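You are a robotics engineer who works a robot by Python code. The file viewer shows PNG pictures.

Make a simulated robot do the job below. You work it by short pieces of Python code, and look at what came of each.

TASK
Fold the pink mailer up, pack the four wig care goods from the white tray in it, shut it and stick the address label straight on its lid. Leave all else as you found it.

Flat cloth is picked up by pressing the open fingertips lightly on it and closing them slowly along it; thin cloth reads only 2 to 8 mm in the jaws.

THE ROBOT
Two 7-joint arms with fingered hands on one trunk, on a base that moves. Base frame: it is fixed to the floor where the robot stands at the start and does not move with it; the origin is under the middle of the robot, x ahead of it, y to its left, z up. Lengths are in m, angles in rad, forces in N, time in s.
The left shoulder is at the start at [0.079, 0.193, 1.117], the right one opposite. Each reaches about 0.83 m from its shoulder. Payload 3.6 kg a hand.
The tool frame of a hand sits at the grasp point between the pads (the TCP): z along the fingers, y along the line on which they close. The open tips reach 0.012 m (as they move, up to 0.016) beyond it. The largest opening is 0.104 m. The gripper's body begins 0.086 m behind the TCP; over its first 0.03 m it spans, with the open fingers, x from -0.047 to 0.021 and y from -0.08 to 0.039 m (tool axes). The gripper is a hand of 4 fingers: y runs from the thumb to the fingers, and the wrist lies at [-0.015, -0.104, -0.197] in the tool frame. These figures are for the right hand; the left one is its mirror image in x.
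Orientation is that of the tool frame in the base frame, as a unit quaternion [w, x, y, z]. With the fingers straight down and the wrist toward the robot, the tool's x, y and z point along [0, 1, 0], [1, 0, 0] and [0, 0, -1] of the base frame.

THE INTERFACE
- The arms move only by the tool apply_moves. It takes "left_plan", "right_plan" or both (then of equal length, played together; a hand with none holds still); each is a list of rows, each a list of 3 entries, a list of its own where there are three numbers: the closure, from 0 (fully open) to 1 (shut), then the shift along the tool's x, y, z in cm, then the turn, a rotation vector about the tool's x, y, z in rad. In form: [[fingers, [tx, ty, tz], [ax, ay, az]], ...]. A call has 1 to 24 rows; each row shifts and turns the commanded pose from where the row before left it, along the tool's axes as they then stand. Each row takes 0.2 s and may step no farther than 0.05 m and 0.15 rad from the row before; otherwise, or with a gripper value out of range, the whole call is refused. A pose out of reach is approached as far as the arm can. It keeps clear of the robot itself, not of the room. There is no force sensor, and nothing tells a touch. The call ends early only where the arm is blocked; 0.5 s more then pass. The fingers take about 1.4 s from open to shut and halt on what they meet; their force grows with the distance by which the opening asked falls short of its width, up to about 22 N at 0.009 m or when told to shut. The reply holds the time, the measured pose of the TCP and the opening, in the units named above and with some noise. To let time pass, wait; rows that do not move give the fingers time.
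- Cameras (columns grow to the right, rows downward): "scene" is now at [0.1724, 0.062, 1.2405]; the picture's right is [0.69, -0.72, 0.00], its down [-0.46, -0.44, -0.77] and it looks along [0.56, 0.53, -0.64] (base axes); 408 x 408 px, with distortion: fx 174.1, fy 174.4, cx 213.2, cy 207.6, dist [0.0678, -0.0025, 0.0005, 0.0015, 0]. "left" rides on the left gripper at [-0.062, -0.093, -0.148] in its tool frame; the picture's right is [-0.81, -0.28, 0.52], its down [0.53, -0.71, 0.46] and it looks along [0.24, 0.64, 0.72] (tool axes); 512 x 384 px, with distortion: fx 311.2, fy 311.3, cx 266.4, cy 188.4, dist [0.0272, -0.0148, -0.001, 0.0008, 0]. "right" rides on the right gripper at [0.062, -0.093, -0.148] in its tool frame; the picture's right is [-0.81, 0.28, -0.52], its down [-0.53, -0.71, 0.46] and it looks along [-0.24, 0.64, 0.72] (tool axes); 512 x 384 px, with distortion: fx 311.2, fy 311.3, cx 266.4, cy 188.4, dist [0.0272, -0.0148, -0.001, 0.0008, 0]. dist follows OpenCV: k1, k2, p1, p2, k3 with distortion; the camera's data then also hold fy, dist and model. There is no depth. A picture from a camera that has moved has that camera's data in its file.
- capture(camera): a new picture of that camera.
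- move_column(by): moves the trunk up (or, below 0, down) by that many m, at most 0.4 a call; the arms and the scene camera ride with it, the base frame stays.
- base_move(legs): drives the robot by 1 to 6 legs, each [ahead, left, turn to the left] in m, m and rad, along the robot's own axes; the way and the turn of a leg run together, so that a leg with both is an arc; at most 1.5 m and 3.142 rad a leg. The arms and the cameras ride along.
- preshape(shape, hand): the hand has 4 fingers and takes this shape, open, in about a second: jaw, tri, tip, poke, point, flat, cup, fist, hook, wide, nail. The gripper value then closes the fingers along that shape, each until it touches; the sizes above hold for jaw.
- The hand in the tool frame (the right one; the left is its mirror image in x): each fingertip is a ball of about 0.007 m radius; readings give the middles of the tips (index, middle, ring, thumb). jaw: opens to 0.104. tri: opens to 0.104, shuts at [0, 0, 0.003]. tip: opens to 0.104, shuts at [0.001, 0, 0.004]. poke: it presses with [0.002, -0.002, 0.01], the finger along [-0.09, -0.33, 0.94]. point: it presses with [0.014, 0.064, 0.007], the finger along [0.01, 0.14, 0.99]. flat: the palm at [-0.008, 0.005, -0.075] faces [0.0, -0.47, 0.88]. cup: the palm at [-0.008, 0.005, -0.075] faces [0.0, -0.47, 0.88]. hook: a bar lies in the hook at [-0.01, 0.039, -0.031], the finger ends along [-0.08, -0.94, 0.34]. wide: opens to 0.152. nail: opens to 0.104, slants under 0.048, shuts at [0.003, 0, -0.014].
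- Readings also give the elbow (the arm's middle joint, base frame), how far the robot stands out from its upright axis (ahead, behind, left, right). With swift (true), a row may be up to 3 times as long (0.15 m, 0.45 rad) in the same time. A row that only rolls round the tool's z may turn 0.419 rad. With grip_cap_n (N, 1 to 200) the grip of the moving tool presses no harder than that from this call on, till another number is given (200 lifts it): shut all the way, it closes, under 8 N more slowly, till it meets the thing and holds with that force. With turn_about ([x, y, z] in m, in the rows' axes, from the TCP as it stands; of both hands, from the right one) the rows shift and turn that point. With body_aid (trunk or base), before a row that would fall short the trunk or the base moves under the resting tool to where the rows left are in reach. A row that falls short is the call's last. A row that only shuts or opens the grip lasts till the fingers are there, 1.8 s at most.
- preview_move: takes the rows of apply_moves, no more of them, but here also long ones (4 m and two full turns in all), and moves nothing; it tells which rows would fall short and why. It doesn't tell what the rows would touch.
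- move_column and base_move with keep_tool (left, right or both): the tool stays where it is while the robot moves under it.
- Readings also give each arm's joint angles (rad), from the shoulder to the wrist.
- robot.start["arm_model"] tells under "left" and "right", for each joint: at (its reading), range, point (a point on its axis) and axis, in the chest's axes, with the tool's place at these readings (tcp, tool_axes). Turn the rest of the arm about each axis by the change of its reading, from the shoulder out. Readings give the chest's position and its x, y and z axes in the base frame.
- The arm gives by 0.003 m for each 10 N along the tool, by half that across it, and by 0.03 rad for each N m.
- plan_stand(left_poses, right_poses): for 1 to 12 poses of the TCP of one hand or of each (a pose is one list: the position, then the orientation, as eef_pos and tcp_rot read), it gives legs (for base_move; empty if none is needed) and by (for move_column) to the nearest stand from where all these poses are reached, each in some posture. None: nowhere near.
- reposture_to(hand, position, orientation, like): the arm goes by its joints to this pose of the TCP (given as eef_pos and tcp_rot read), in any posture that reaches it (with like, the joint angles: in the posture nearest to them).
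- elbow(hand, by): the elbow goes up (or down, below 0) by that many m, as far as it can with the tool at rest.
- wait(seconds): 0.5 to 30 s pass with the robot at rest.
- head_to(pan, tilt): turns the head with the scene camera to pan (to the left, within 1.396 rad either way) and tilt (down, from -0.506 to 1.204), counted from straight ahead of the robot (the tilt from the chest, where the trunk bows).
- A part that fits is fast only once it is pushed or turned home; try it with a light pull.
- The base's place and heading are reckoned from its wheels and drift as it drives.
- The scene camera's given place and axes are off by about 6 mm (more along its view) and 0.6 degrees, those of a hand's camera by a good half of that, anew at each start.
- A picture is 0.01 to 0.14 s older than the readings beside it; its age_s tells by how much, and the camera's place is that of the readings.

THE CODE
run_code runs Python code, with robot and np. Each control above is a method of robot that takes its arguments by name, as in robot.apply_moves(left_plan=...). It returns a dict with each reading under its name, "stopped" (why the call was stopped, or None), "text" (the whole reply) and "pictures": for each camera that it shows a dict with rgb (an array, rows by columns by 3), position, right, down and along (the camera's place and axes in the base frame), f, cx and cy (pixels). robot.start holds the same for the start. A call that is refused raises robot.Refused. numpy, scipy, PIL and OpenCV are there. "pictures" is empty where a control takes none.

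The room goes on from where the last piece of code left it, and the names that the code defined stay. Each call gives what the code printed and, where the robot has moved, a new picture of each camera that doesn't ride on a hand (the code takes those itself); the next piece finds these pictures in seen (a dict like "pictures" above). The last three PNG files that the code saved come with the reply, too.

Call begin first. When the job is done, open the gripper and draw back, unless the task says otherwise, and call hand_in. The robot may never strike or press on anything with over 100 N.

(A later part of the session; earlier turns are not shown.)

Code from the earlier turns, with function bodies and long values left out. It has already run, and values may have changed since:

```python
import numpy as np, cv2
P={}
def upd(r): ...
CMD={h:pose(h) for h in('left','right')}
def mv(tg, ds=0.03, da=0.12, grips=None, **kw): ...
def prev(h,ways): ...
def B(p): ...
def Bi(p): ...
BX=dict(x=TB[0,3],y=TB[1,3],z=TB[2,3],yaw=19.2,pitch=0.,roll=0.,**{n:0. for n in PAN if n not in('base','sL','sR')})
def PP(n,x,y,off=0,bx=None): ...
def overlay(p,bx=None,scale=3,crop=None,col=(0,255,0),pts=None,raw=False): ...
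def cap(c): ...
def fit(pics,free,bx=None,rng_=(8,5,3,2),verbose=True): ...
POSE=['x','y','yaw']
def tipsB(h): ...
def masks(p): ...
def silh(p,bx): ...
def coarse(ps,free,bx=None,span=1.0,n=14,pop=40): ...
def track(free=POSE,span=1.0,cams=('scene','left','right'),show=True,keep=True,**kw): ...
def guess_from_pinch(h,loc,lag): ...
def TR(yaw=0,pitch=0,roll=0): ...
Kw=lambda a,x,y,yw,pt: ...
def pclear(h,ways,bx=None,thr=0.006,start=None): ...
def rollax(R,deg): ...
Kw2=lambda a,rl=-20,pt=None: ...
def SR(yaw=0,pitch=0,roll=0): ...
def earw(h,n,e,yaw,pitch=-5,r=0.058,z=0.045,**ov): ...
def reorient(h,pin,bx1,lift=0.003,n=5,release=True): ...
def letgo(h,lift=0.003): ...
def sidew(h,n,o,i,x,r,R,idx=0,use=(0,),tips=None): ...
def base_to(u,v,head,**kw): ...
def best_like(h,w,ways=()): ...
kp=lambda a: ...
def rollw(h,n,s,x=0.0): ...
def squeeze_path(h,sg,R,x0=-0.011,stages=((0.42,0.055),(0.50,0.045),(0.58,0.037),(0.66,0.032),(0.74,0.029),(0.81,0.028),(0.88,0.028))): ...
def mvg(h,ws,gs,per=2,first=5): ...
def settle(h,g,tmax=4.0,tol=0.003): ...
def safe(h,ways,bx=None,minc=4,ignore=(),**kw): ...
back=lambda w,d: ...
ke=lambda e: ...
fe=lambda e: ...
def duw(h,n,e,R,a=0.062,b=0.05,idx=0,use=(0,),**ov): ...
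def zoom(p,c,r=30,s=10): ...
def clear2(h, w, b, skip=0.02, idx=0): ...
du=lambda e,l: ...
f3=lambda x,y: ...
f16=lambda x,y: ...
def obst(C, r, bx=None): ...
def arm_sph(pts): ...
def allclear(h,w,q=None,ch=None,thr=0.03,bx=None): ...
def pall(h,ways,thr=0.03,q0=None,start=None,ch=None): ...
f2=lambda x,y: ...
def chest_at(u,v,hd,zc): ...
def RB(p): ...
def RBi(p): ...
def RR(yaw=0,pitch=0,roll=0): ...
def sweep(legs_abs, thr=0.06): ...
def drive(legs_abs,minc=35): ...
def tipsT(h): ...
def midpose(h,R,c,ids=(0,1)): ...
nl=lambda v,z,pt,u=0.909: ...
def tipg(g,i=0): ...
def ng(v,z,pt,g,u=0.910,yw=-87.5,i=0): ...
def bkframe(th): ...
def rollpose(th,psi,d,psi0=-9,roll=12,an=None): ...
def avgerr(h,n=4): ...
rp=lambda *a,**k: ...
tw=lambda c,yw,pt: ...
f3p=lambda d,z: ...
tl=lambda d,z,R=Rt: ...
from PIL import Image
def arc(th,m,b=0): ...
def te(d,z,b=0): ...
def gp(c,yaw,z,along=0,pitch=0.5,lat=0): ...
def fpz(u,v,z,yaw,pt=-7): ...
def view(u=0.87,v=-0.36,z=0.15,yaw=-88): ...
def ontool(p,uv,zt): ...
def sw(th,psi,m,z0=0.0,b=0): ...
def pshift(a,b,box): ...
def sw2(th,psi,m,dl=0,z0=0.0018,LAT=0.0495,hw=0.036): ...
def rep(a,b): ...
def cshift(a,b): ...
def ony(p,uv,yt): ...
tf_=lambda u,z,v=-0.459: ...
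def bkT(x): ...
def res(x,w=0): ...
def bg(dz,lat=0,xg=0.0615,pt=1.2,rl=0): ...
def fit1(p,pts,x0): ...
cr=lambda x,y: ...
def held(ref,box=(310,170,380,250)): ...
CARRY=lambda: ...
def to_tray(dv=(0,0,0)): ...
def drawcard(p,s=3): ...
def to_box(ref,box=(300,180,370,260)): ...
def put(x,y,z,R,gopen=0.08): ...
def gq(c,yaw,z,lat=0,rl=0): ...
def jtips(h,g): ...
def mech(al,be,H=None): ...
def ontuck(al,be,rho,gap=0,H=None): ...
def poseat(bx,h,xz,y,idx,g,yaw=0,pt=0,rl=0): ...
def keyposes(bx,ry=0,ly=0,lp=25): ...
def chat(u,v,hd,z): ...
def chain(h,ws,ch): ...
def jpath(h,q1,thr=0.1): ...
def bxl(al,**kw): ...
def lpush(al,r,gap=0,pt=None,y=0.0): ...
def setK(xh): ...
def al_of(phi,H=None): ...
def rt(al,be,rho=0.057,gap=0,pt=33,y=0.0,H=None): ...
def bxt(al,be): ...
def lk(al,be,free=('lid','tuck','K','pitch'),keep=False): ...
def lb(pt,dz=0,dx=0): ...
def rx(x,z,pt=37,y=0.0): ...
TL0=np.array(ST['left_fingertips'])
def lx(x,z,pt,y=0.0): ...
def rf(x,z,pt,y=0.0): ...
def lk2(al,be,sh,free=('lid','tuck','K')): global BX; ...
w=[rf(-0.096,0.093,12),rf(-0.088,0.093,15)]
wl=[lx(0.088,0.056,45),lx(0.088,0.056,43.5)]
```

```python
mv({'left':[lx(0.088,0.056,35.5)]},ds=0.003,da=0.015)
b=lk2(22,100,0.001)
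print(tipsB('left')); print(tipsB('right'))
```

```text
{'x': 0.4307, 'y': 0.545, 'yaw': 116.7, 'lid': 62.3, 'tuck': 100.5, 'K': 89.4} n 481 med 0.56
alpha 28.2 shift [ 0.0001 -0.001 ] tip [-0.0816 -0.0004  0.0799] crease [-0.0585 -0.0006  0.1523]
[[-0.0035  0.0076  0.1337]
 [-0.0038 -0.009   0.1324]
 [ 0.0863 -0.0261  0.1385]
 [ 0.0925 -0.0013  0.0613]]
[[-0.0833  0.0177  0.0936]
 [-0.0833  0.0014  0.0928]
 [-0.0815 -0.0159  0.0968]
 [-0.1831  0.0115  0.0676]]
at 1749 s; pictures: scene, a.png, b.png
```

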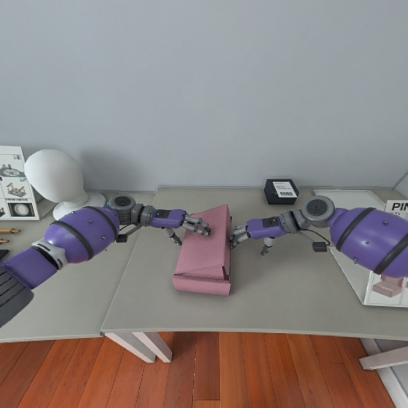

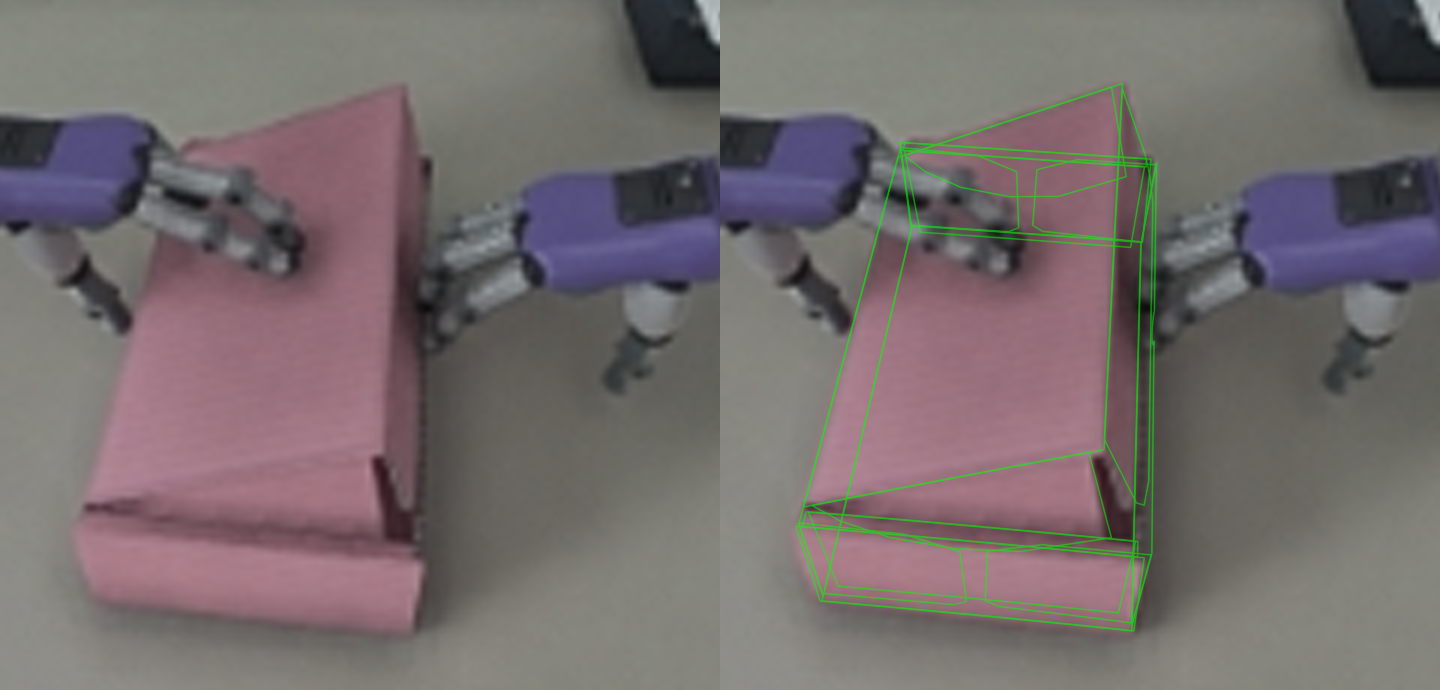

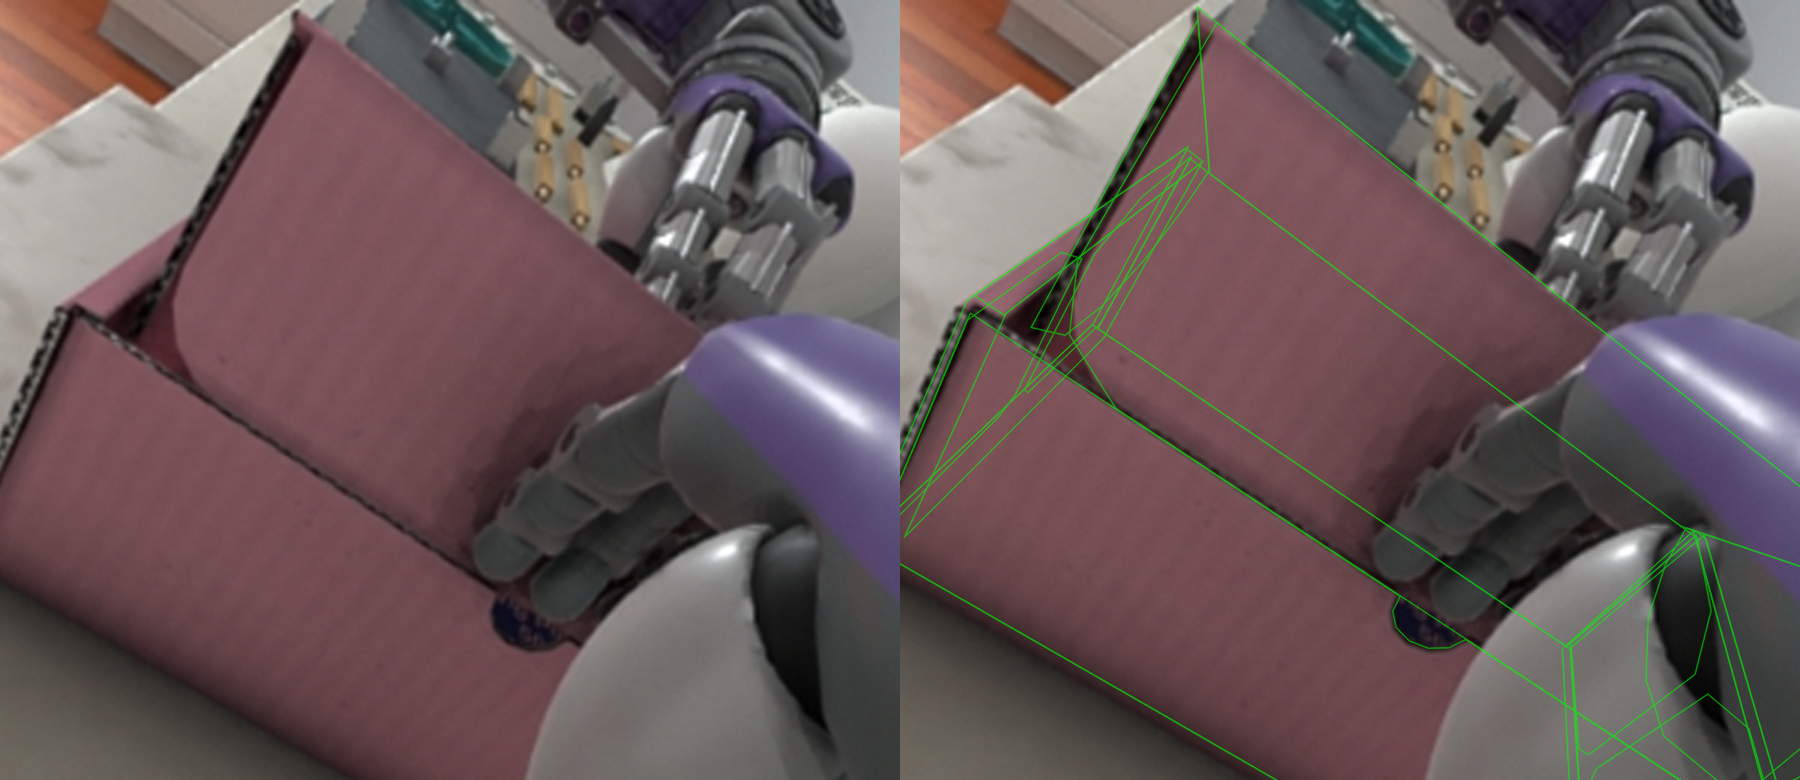

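```python
Pb={k:P[k] for k in 'slr'}
mv({'left':[lx(0.088,0.056,40.5)]},ds=0.003,da=0.015)
im=Image.fromarray(Pb['r']['rgb'])
a=im.crop((120,85,230,185)).resize((880,800),Image.BICUBIC); c=im.crop((230,150,340,250)).resize((880,800),Image.BICUBIC)
Image.fromarray(np.hstack([np.array(a),np.array(c)])).save('a.png')
im=Image.fromarray(Pb['s']['rgb'])
a=im.crop((195,255,240,300)).resize((810,810),Image.BICUBIC); c=im.crop((195,195,240,240)).resize((810,810),Image.BICUBIC)
Image.fromarray(np.hstack([np.array(a),np.array(c)])).save('b.png')
for c in 'slr': print(c,np.round(Bi(Pb[c]['position']),3))
b2=fit([Pb['s'],Pb['l'],Pb['r']],POSE+['lid','tuck','K','F'],b,rng_=(3,2,2))
print(np.round(Bi(PP('F',-0.16,0,0,b2)),4) if False else '')
```

```text
s [-0.05   0.338  0.554]
l [0.208 0.064 0.158]
r [-0.262  0.074  0.2  ]
{'x': 0.4306, 'y': 0.5454, 'yaw': 116.7, 'lid': 62.1, 'tuck': 100.5, 'K': 89.7, 'F': 86.5} n 477 med 0.52
at 1751 s; pictures: scene, a.png, b.png
```

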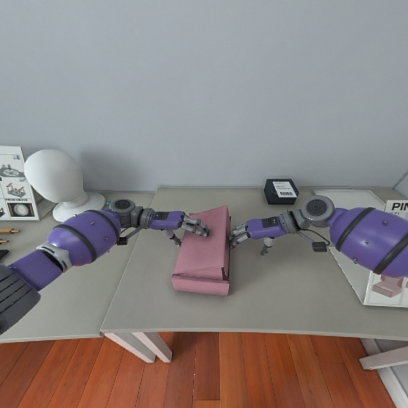

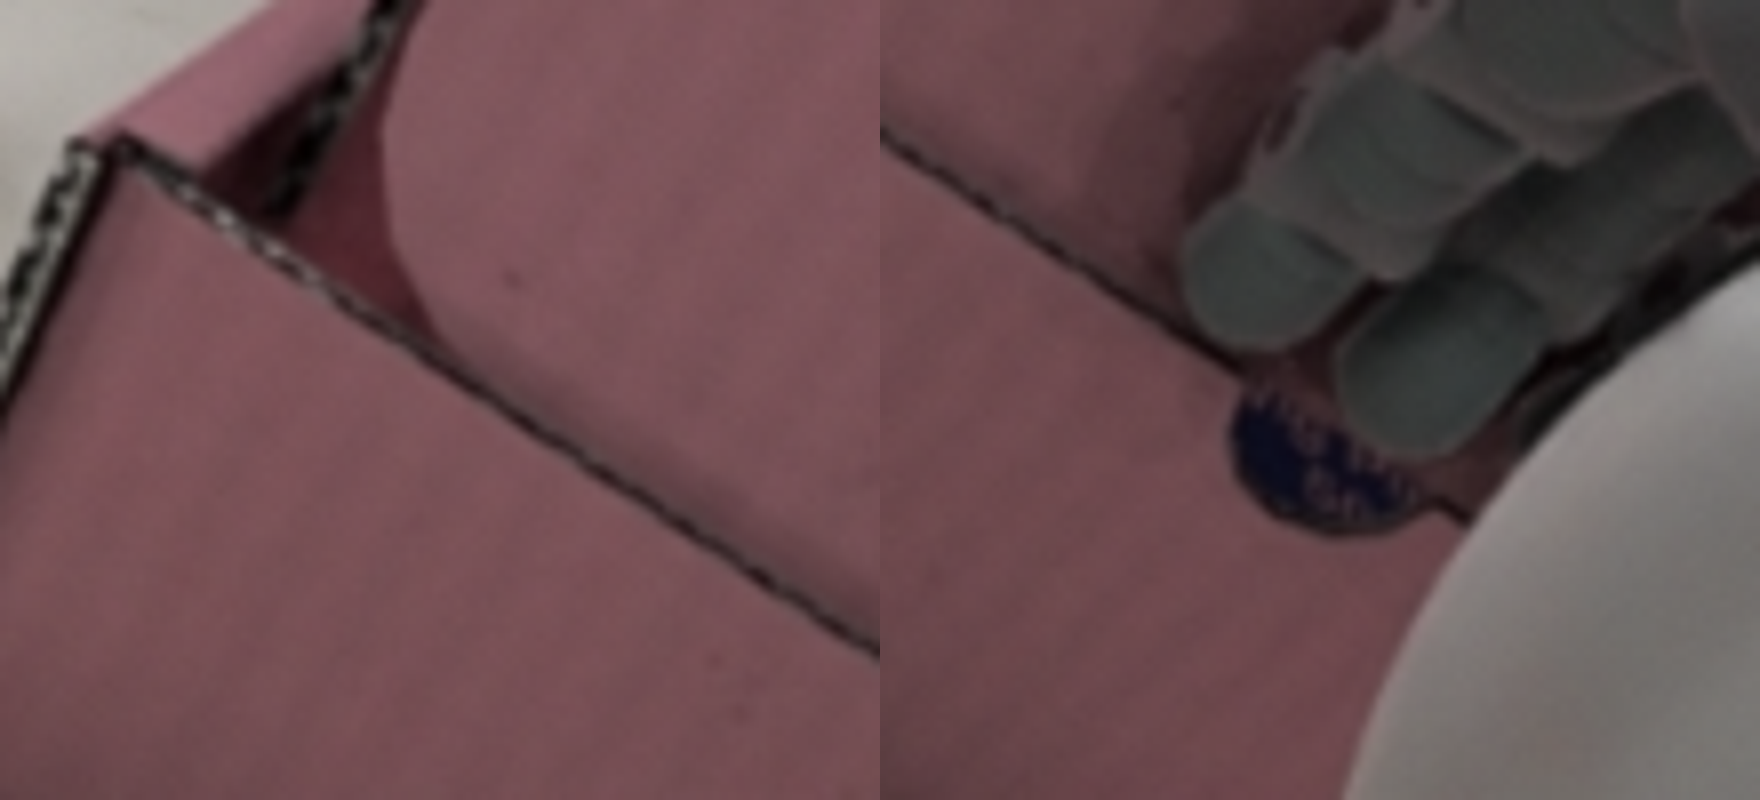

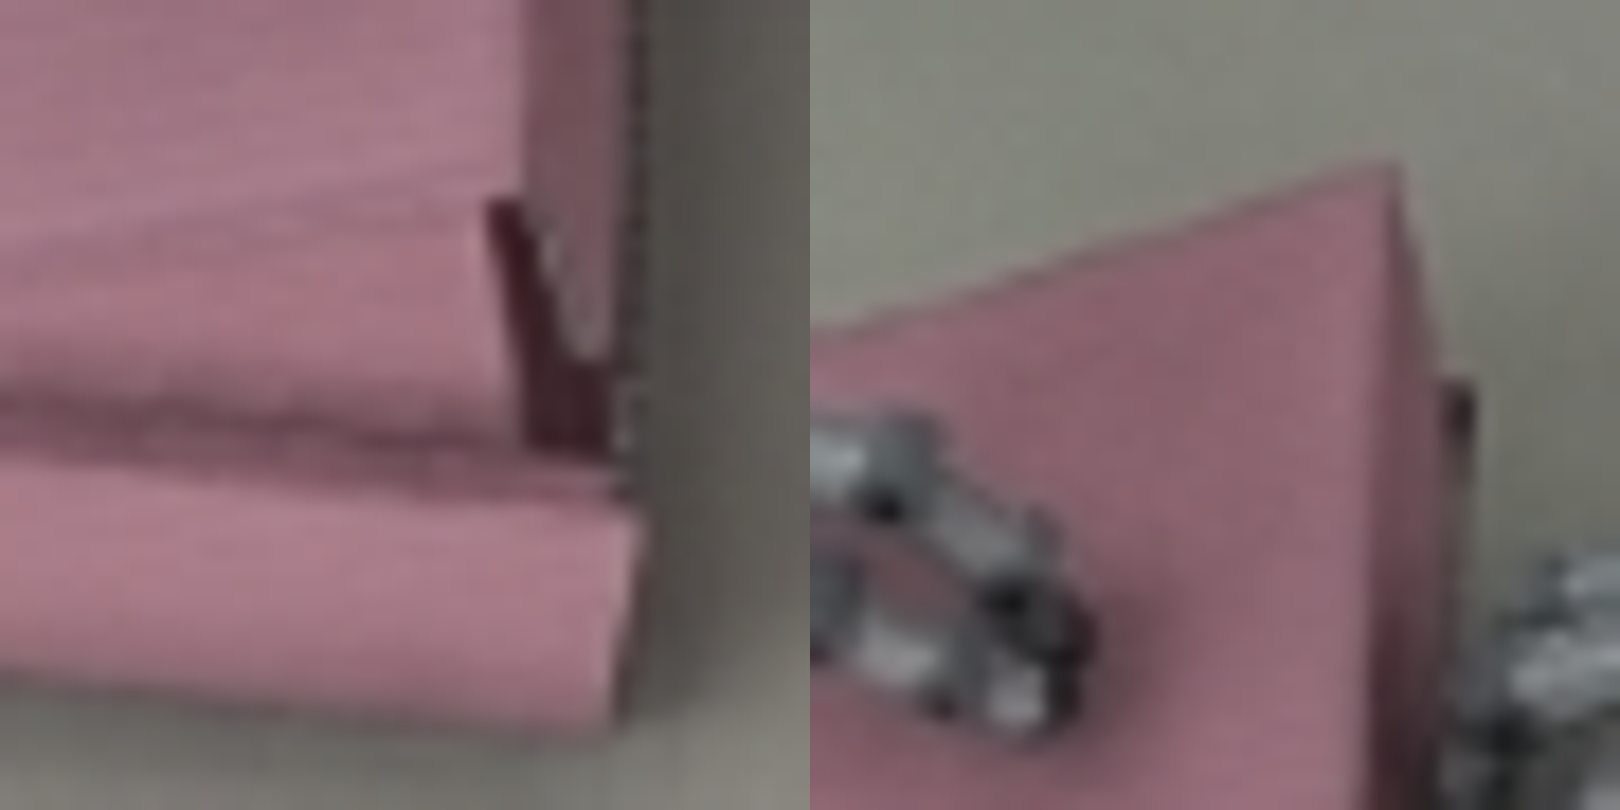

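```python
mv({'left':[lx(0.088,0.056,42)]},ds=0.003,da=0.015)
mv({'right':[rf(-0.0775,0.0935,15)]},ds=0.002,da=0.02)
mv({'left':[lx(0.088,0.056,38)]},ds=0.003,da=0.015)
b=lk2(25,103,0.001)
print(tipsB('left')); print(tipsB('right'))
```

```text
{'x': 0.4277, 'y': 0.5482, 'yaw': 116.8, 'lid': 66.4, 'tuck': 106.0, 'K': 89.9} n 499 med 0.37
alpha 23.7 shift [0.0043 0.0003] tip [-0.0705  0.0007  0.0658] crease [-0.0604  0.0007  0.1411]
[[-0.0029  0.0091  0.1251]
 [-0.0036 -0.0095  0.1248]
 [ 0.0854 -0.0255  0.1312]
 [ 0.0904  0.0002  0.0557]]
[[-8.030e-02  1.610e-02  9.120e-02]
 [-7.890e-02 -1.000e-04  9.030e-02]
 [-7.830e-02 -1.750e-02  9.440e-02]
 [-1.801e-01  9.500e-03  6.560e-02]]
at 1755 s; pictures: scene, a.png, b.png
```

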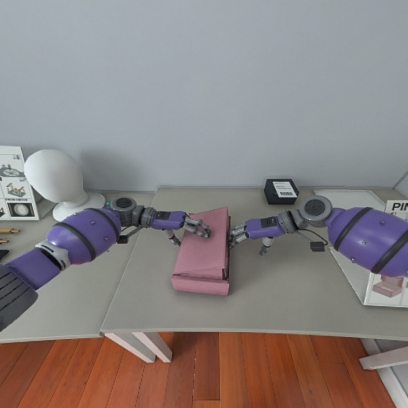

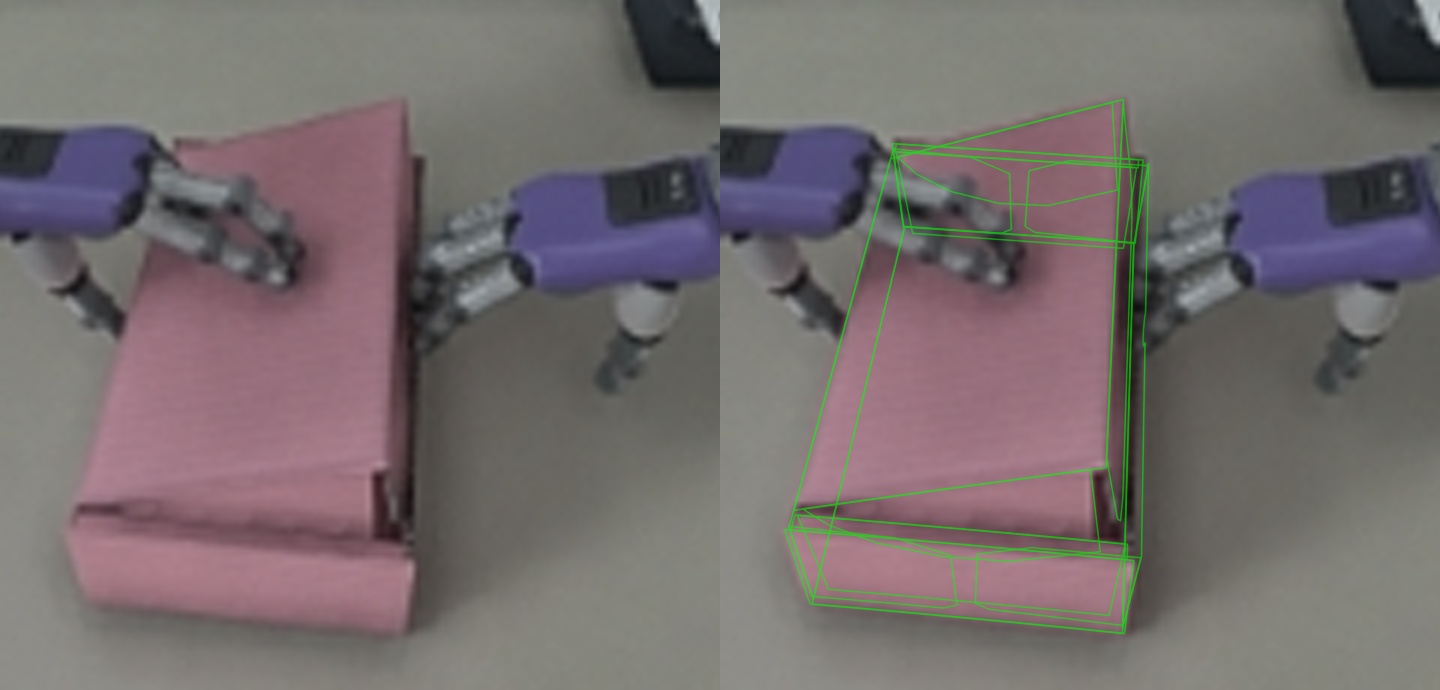

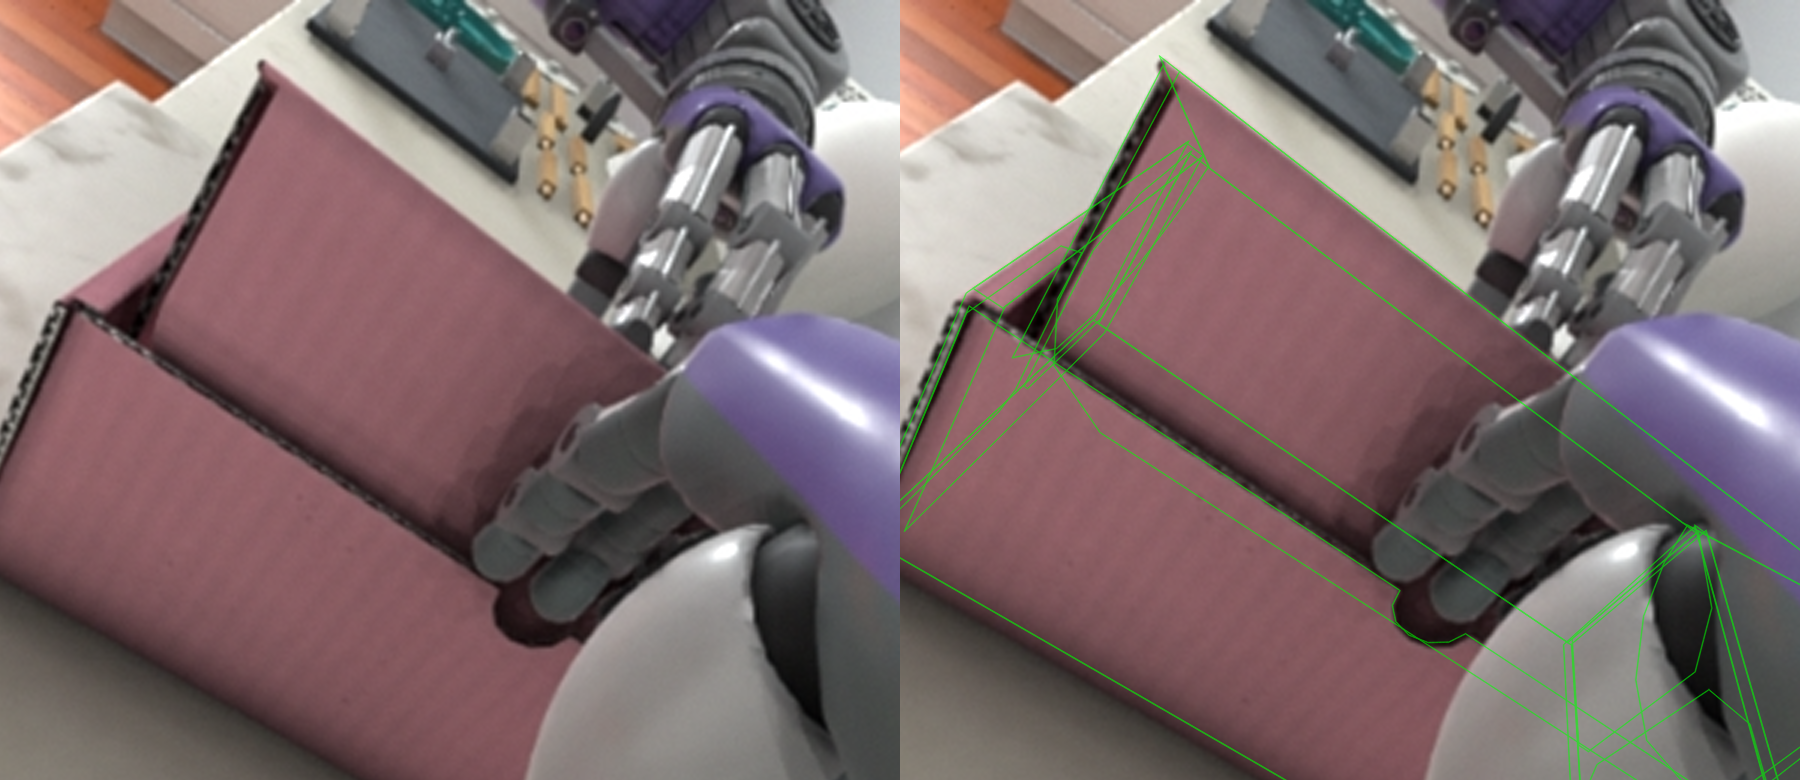

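```python
mv({'right':[rf(-0.105,0.098,15)]},ds=0.005)
wl=[lx(0.093,0.056,33),lx(0.099,0.056,26)]
print(prev('left',wl)[:30], pclear('left',wl[1:],bxt(10,98),thr=0.012,start=wl[1]))
mv({'left':wl},ds=0.004,da=0.025)
b=lk2(11,97,0.003)
print(tipsB('left')); print(tipsB('right'))
```

```text
every row is in reach
left fin {'K': ('th', 12, 0), 'lid': ('f1', 5, 0)}
{'x': 0.4274, 'y': 0.5466, 'yaw': 118.3, 'lid': 78.3, 'tuck': 105.5, 'K': 91.5} n 498 med 0.56
alpha 10.2 shift [0.0031 0.0012] tip [-0.0675 -0.0003  0.0301] crease [-0.0745 -0.0004  0.1058]
[[-0.0067  0.01    0.1034]
 [-0.0068 -0.0081  0.1025]
 [ 0.0783 -0.0247  0.128 ]
 [ 0.0992  0.0004  0.0529]]
[[-0.105   0.0167  0.0968]
 [-0.1026 -0.      0.097 ]
 [-0.103  -0.0169  0.0999]
 [-0.2048  0.0098  0.0709]]
at 1762 s; pictures: scene, a.png, b.png
```

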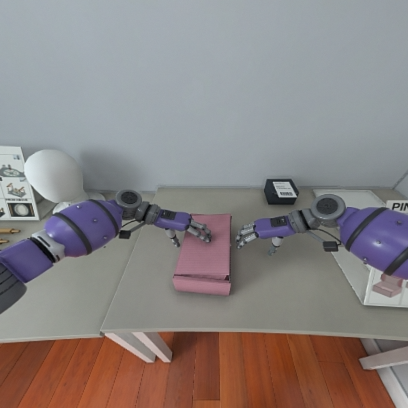

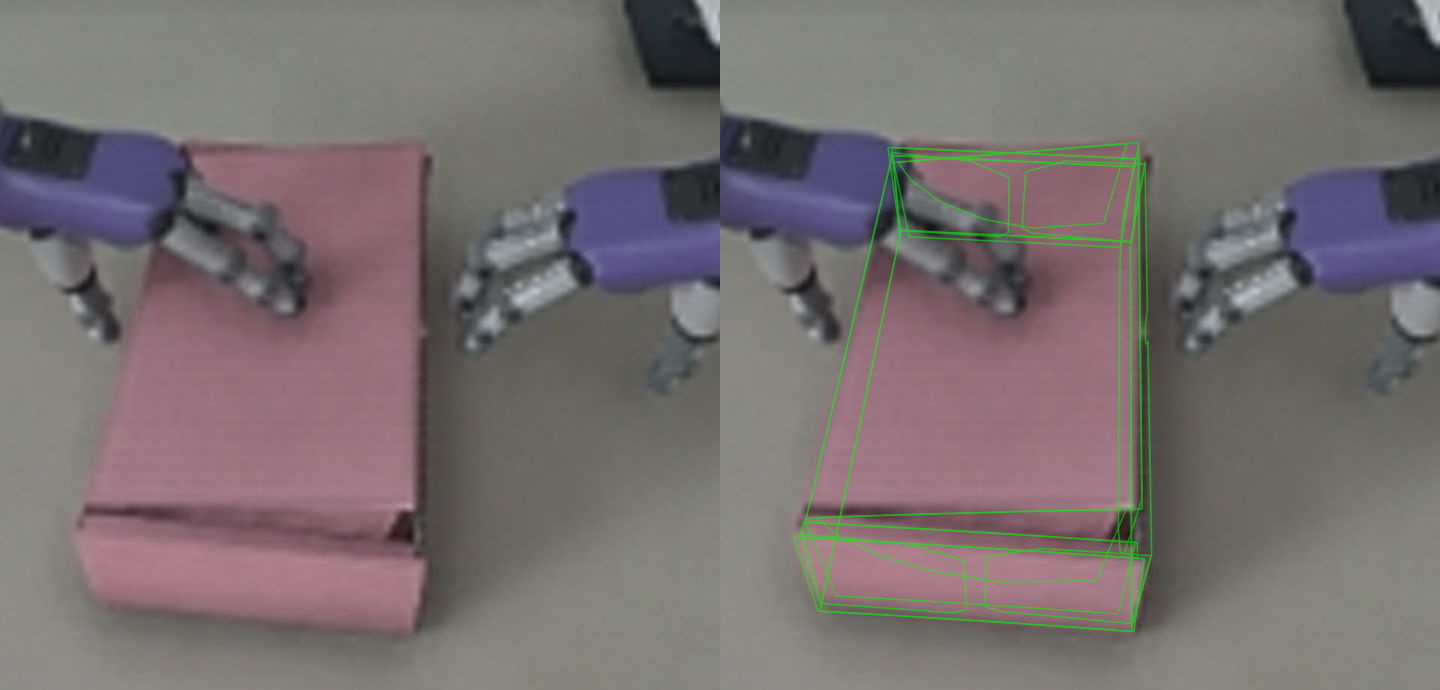

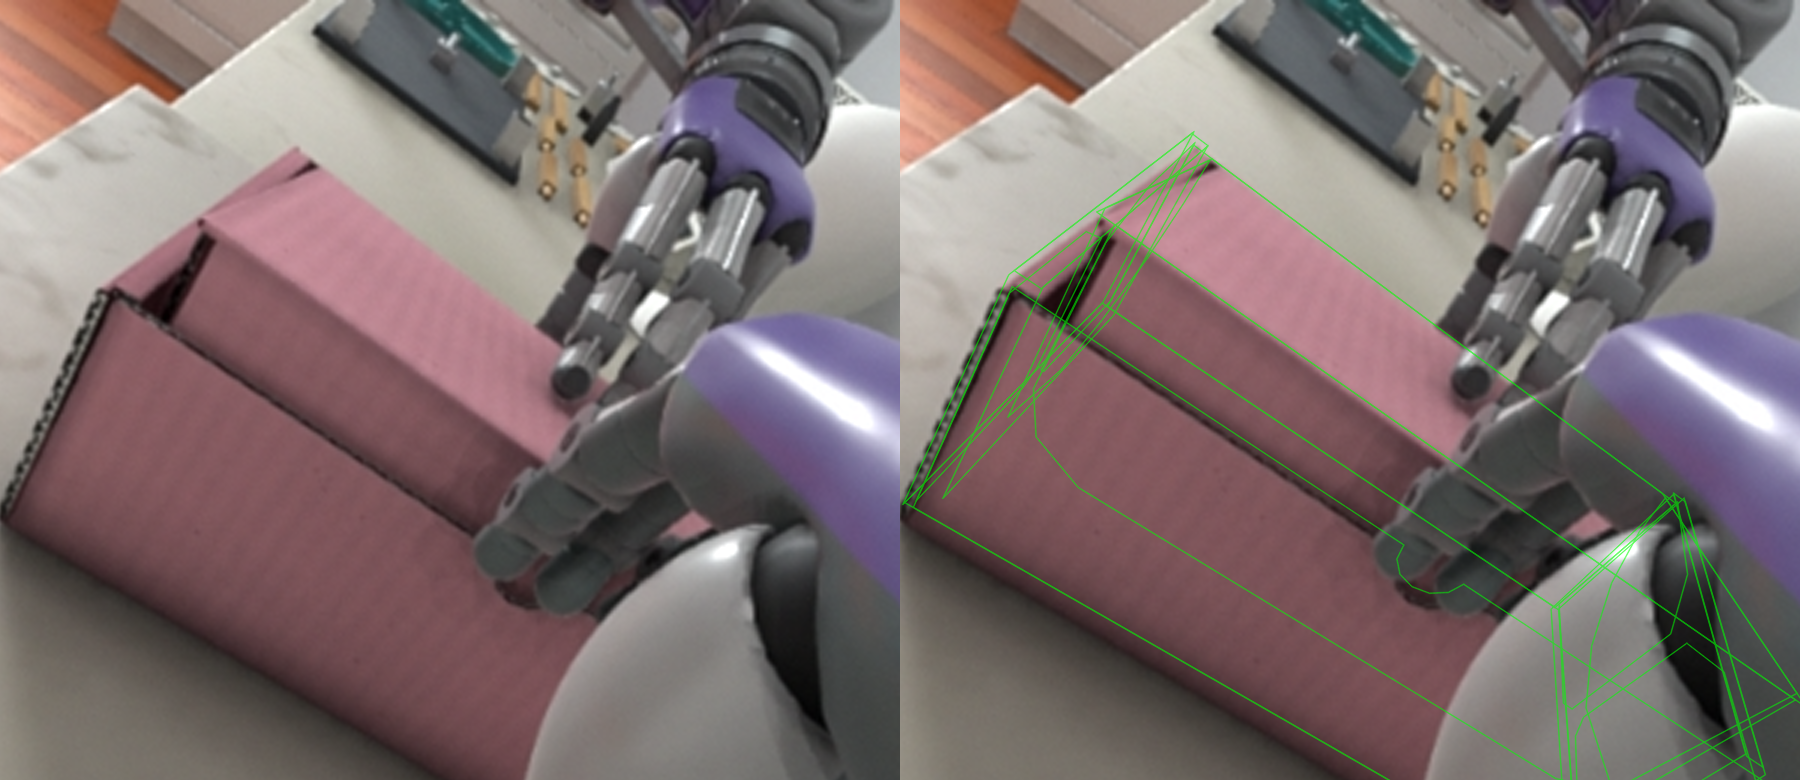

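```python
wl=[lx(0.101,0.049,22)]
print(prev('left',wl)[:30], pclear('left',wl,bxt(0,92),thr=0.012,start=wl[0]))
mv({'left':wl},ds=0.003,da=0.02)
b=lk2(1,92,0.002,free=('lid','K'))
print(tipsB('left')); print(np.round(np.array([Bi(CMD['left'][0]+CMD['left'][1]@t) for t in TL0]),4))
```

```text
every row is in reach
left fin {'lid': ('f1', 5, 0)}
{'x': 0.4312, 'y': 0.5459, 'yaw': 117.4, 'lid': 87.9, 'K': 89.5} n 529 med 0.51
alpha 2.6 shift [ 0.0006 -0.0018] tip [-0.0774 -0.0022  0.0091] crease [-0.0766 -0.0022  0.0851]
[[-0.0085  0.0101  0.0901]
 [-0.0097 -0.0083  0.0898]
 [ 0.0748 -0.0244  0.1203]
 [ 0.1006  0.0011  0.0468]]
[[-0.0072  0.0086  0.091 ]
 [-0.0095 -0.0092  0.091 ]
 [ 0.0749 -0.0261  0.1219]
 [ 0.101   0.      0.049 ]]
at 1764 s; pictures: scene, a.png, b.png
```

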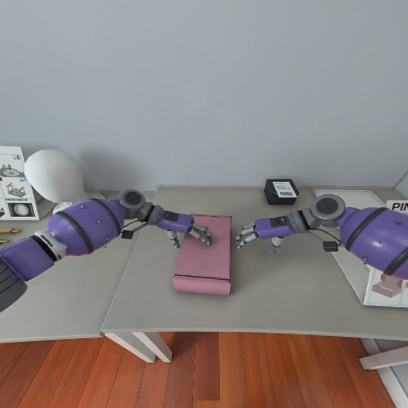

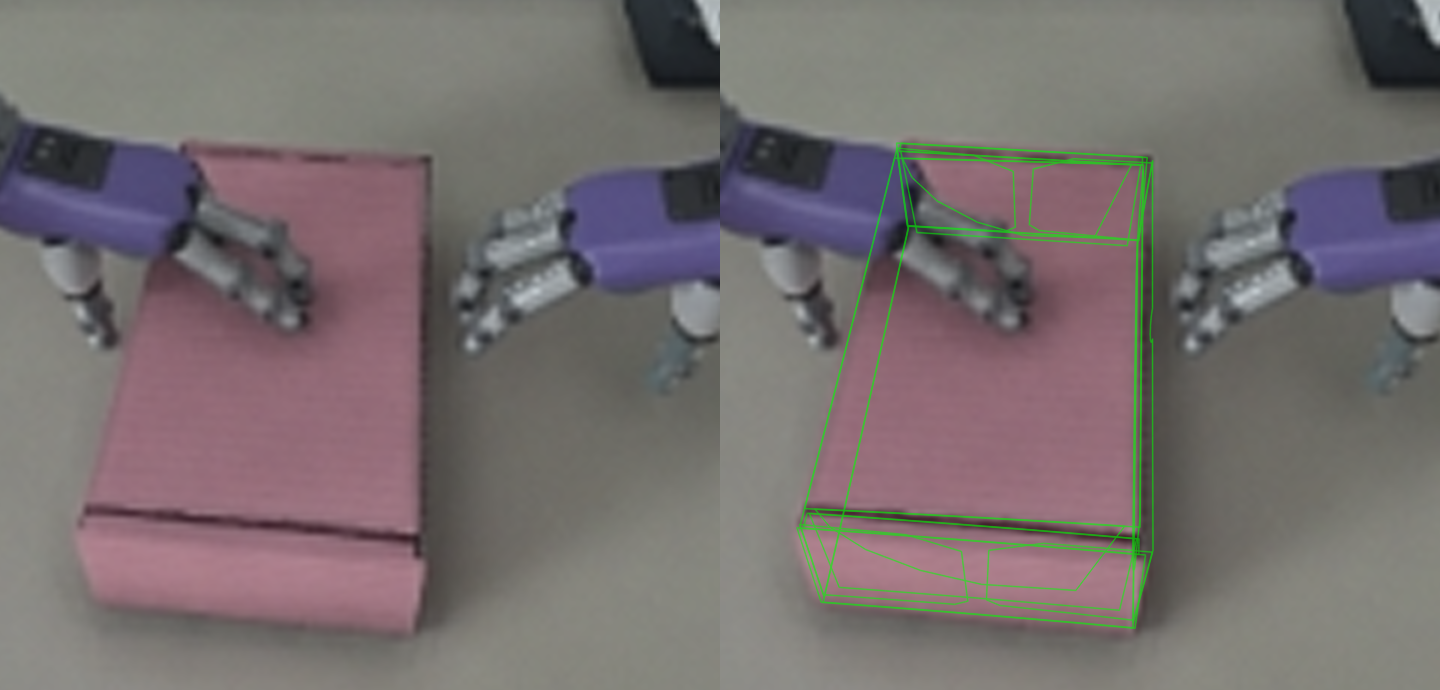

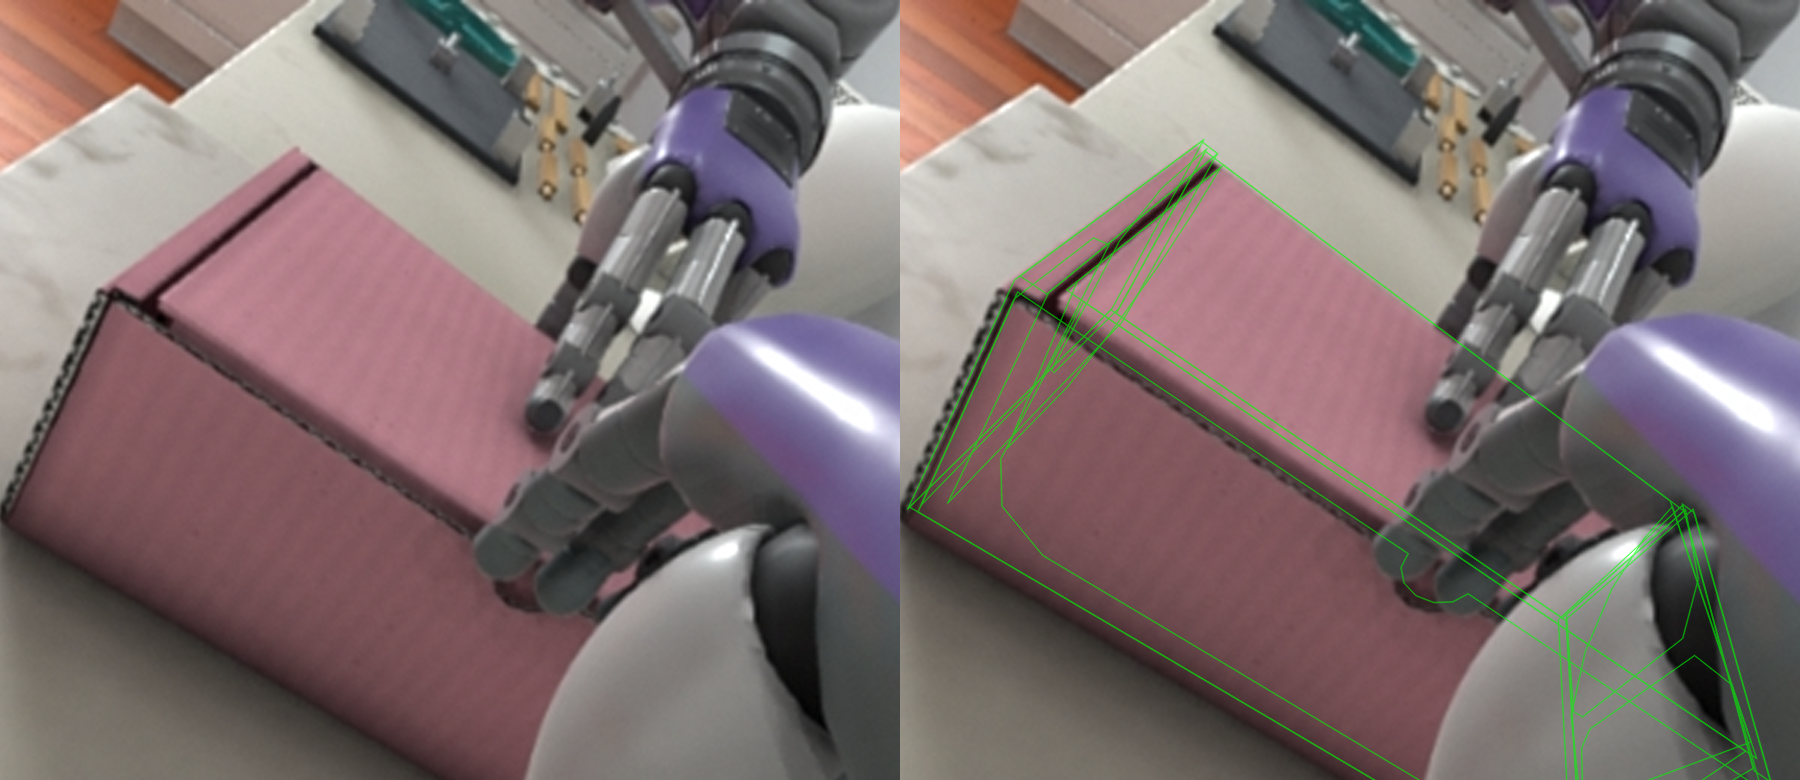

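```python
mv({'left':[lx(0.101,0.042,22)]},ds=0.002,da=0.02)
b=lk2(-1,90,0.001,free=('lid','K'))
print(tipsB('left')); print(np.round(np.array([Bi(CMD['left'][0]+CMD['left'][1]@t) for t in TL0]),4))
```

```text
{'x': 0.4274, 'y': 0.5457, 'yaw': 118.5, 'lid': 87.1, 'K': 92.5} n 546 med 0.52
alpha 0.4 shift [0.0022 0.0016] tip [-0.0796 -0.0003  0.003 ] crease [-0.0791 -0.0003  0.079 ]
[[-0.0095  0.0088  0.0843]
 [-0.01   -0.0089  0.0854]
 [ 0.0746 -0.0247  0.114 ]
 [ 0.1002  0.0006  0.0404]]
[[-0.0072  0.0086  0.084 ]
 [-0.0095 -0.0092  0.084 ]
 [ 0.0749 -0.0261  0.1149]
 [ 0.101   0.      0.042 ]]
at 1765 s; pictures: scene, a.png, b.png
```

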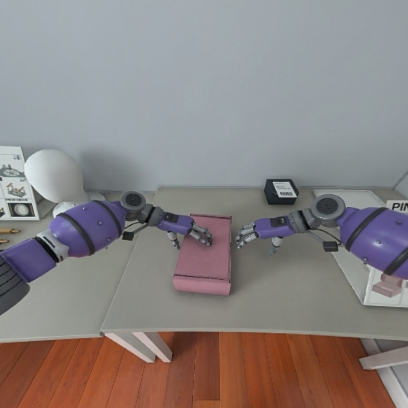

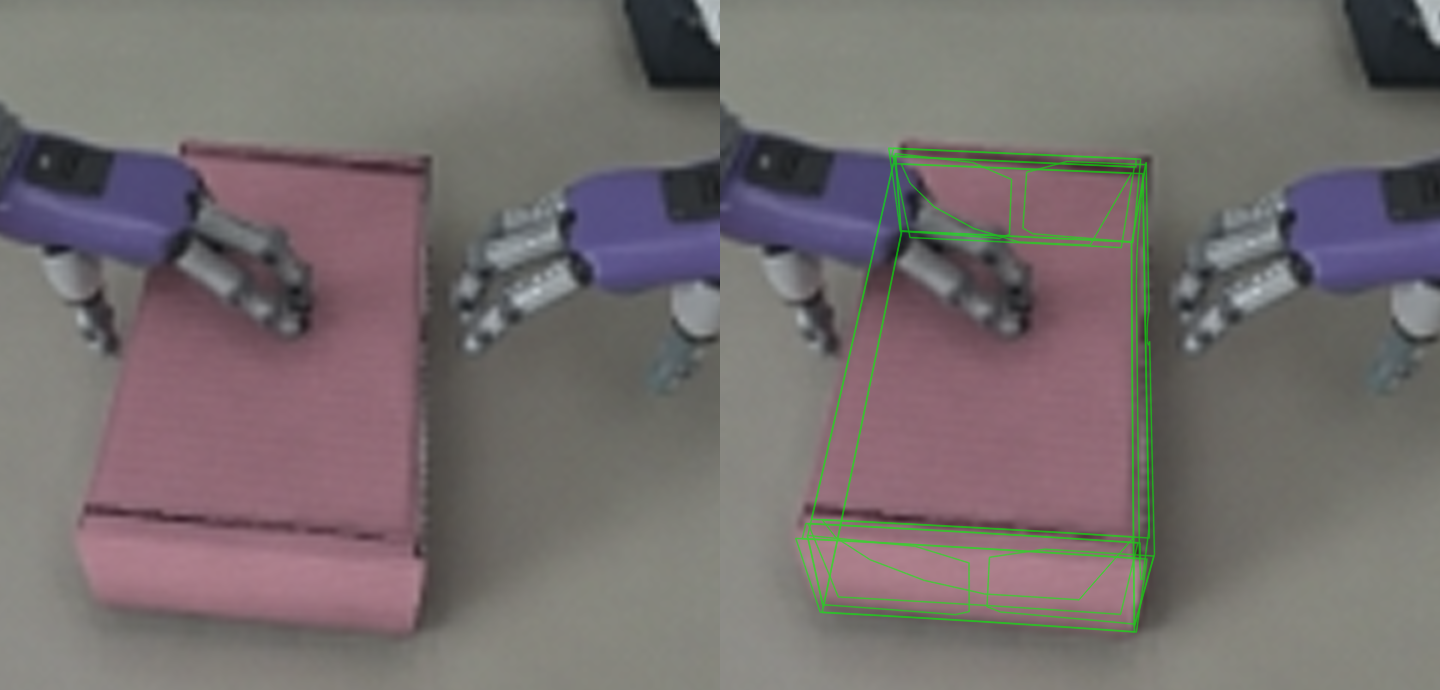

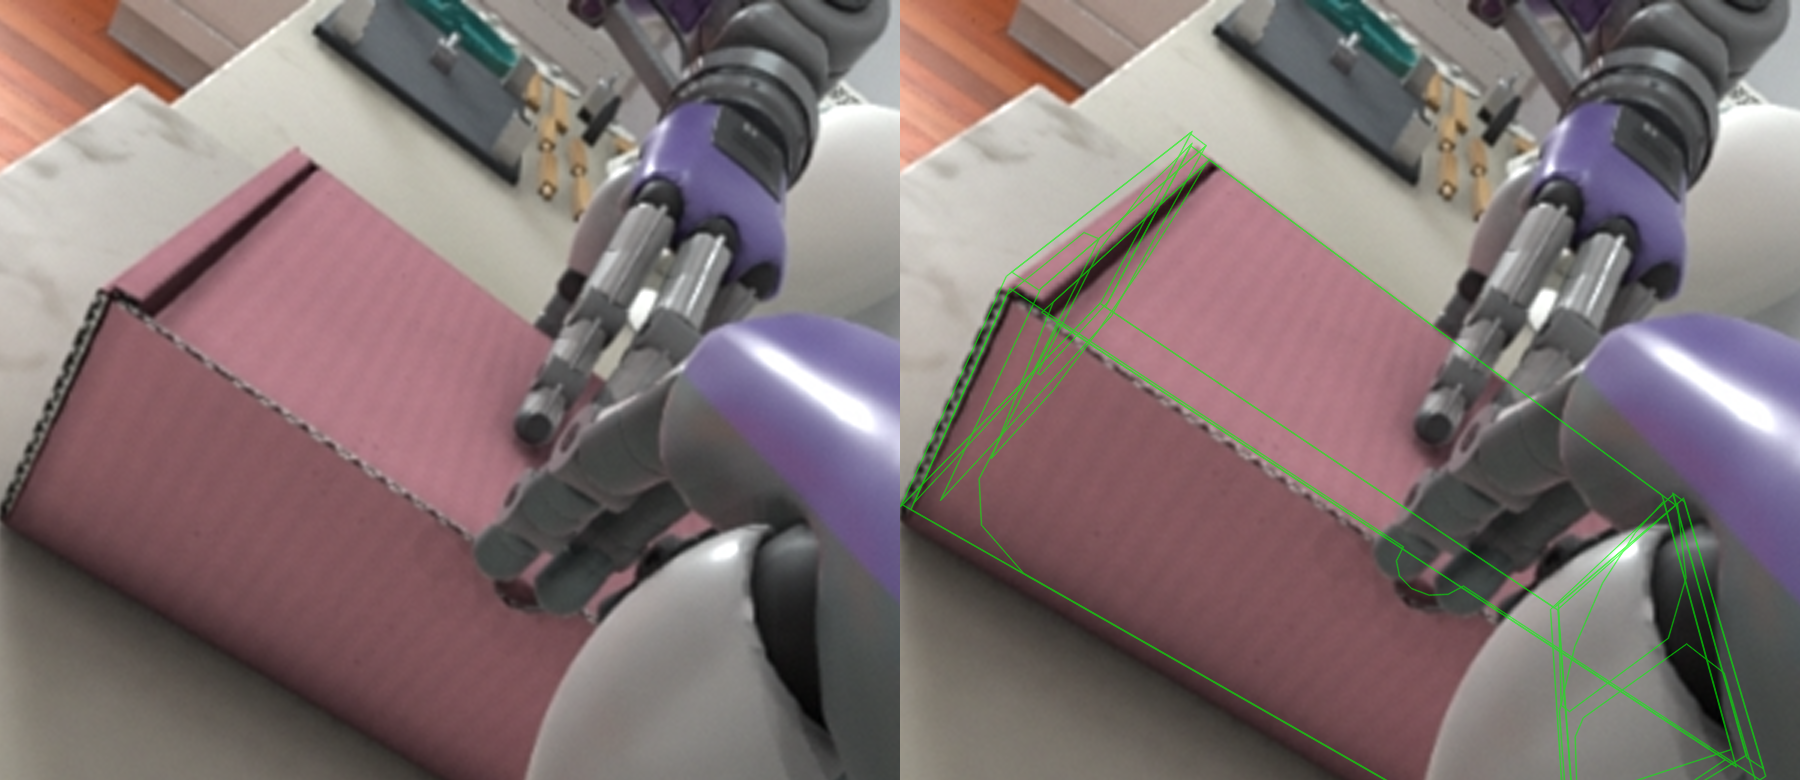

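```python
mv({'left':[lx(0.101,0.039,22)]},ds=0.002,da=0.02)
upd(robot.wait(seconds=0.5)); print(tipsB('left'))
mv({'left':[lx(0.101,0.046,22)]},ds=0.002,da=0.02)
mv({'left':[lx(0.105,0.062,24),lx(0.115,0.085,30)]},ds=0.005,da=0.03)
upd(robot.wait(seconds=2))
b=lk2(1,90,0.001,free=('lid','K'))
```

```text
[[-0.0082  0.0065  0.085 ]
 [-0.0091 -0.009   0.0856]
 [ 0.0766 -0.0261  0.1135]
 [ 0.1013 -0.0008  0.0396]]
{'x': 0.431, 'y': 0.5462, 'yaw': 117.5, 'lid': 86.7, 'K': 92.8} n 584 med 0.7
alpha 0.4 shift [ 0.001  -0.0018] tip [-0.0814 -0.0024  0.003 ] crease [-0.0809 -0.0024  0.079 ]
at 1773 s; pictures: scene, a.png, b.png
```

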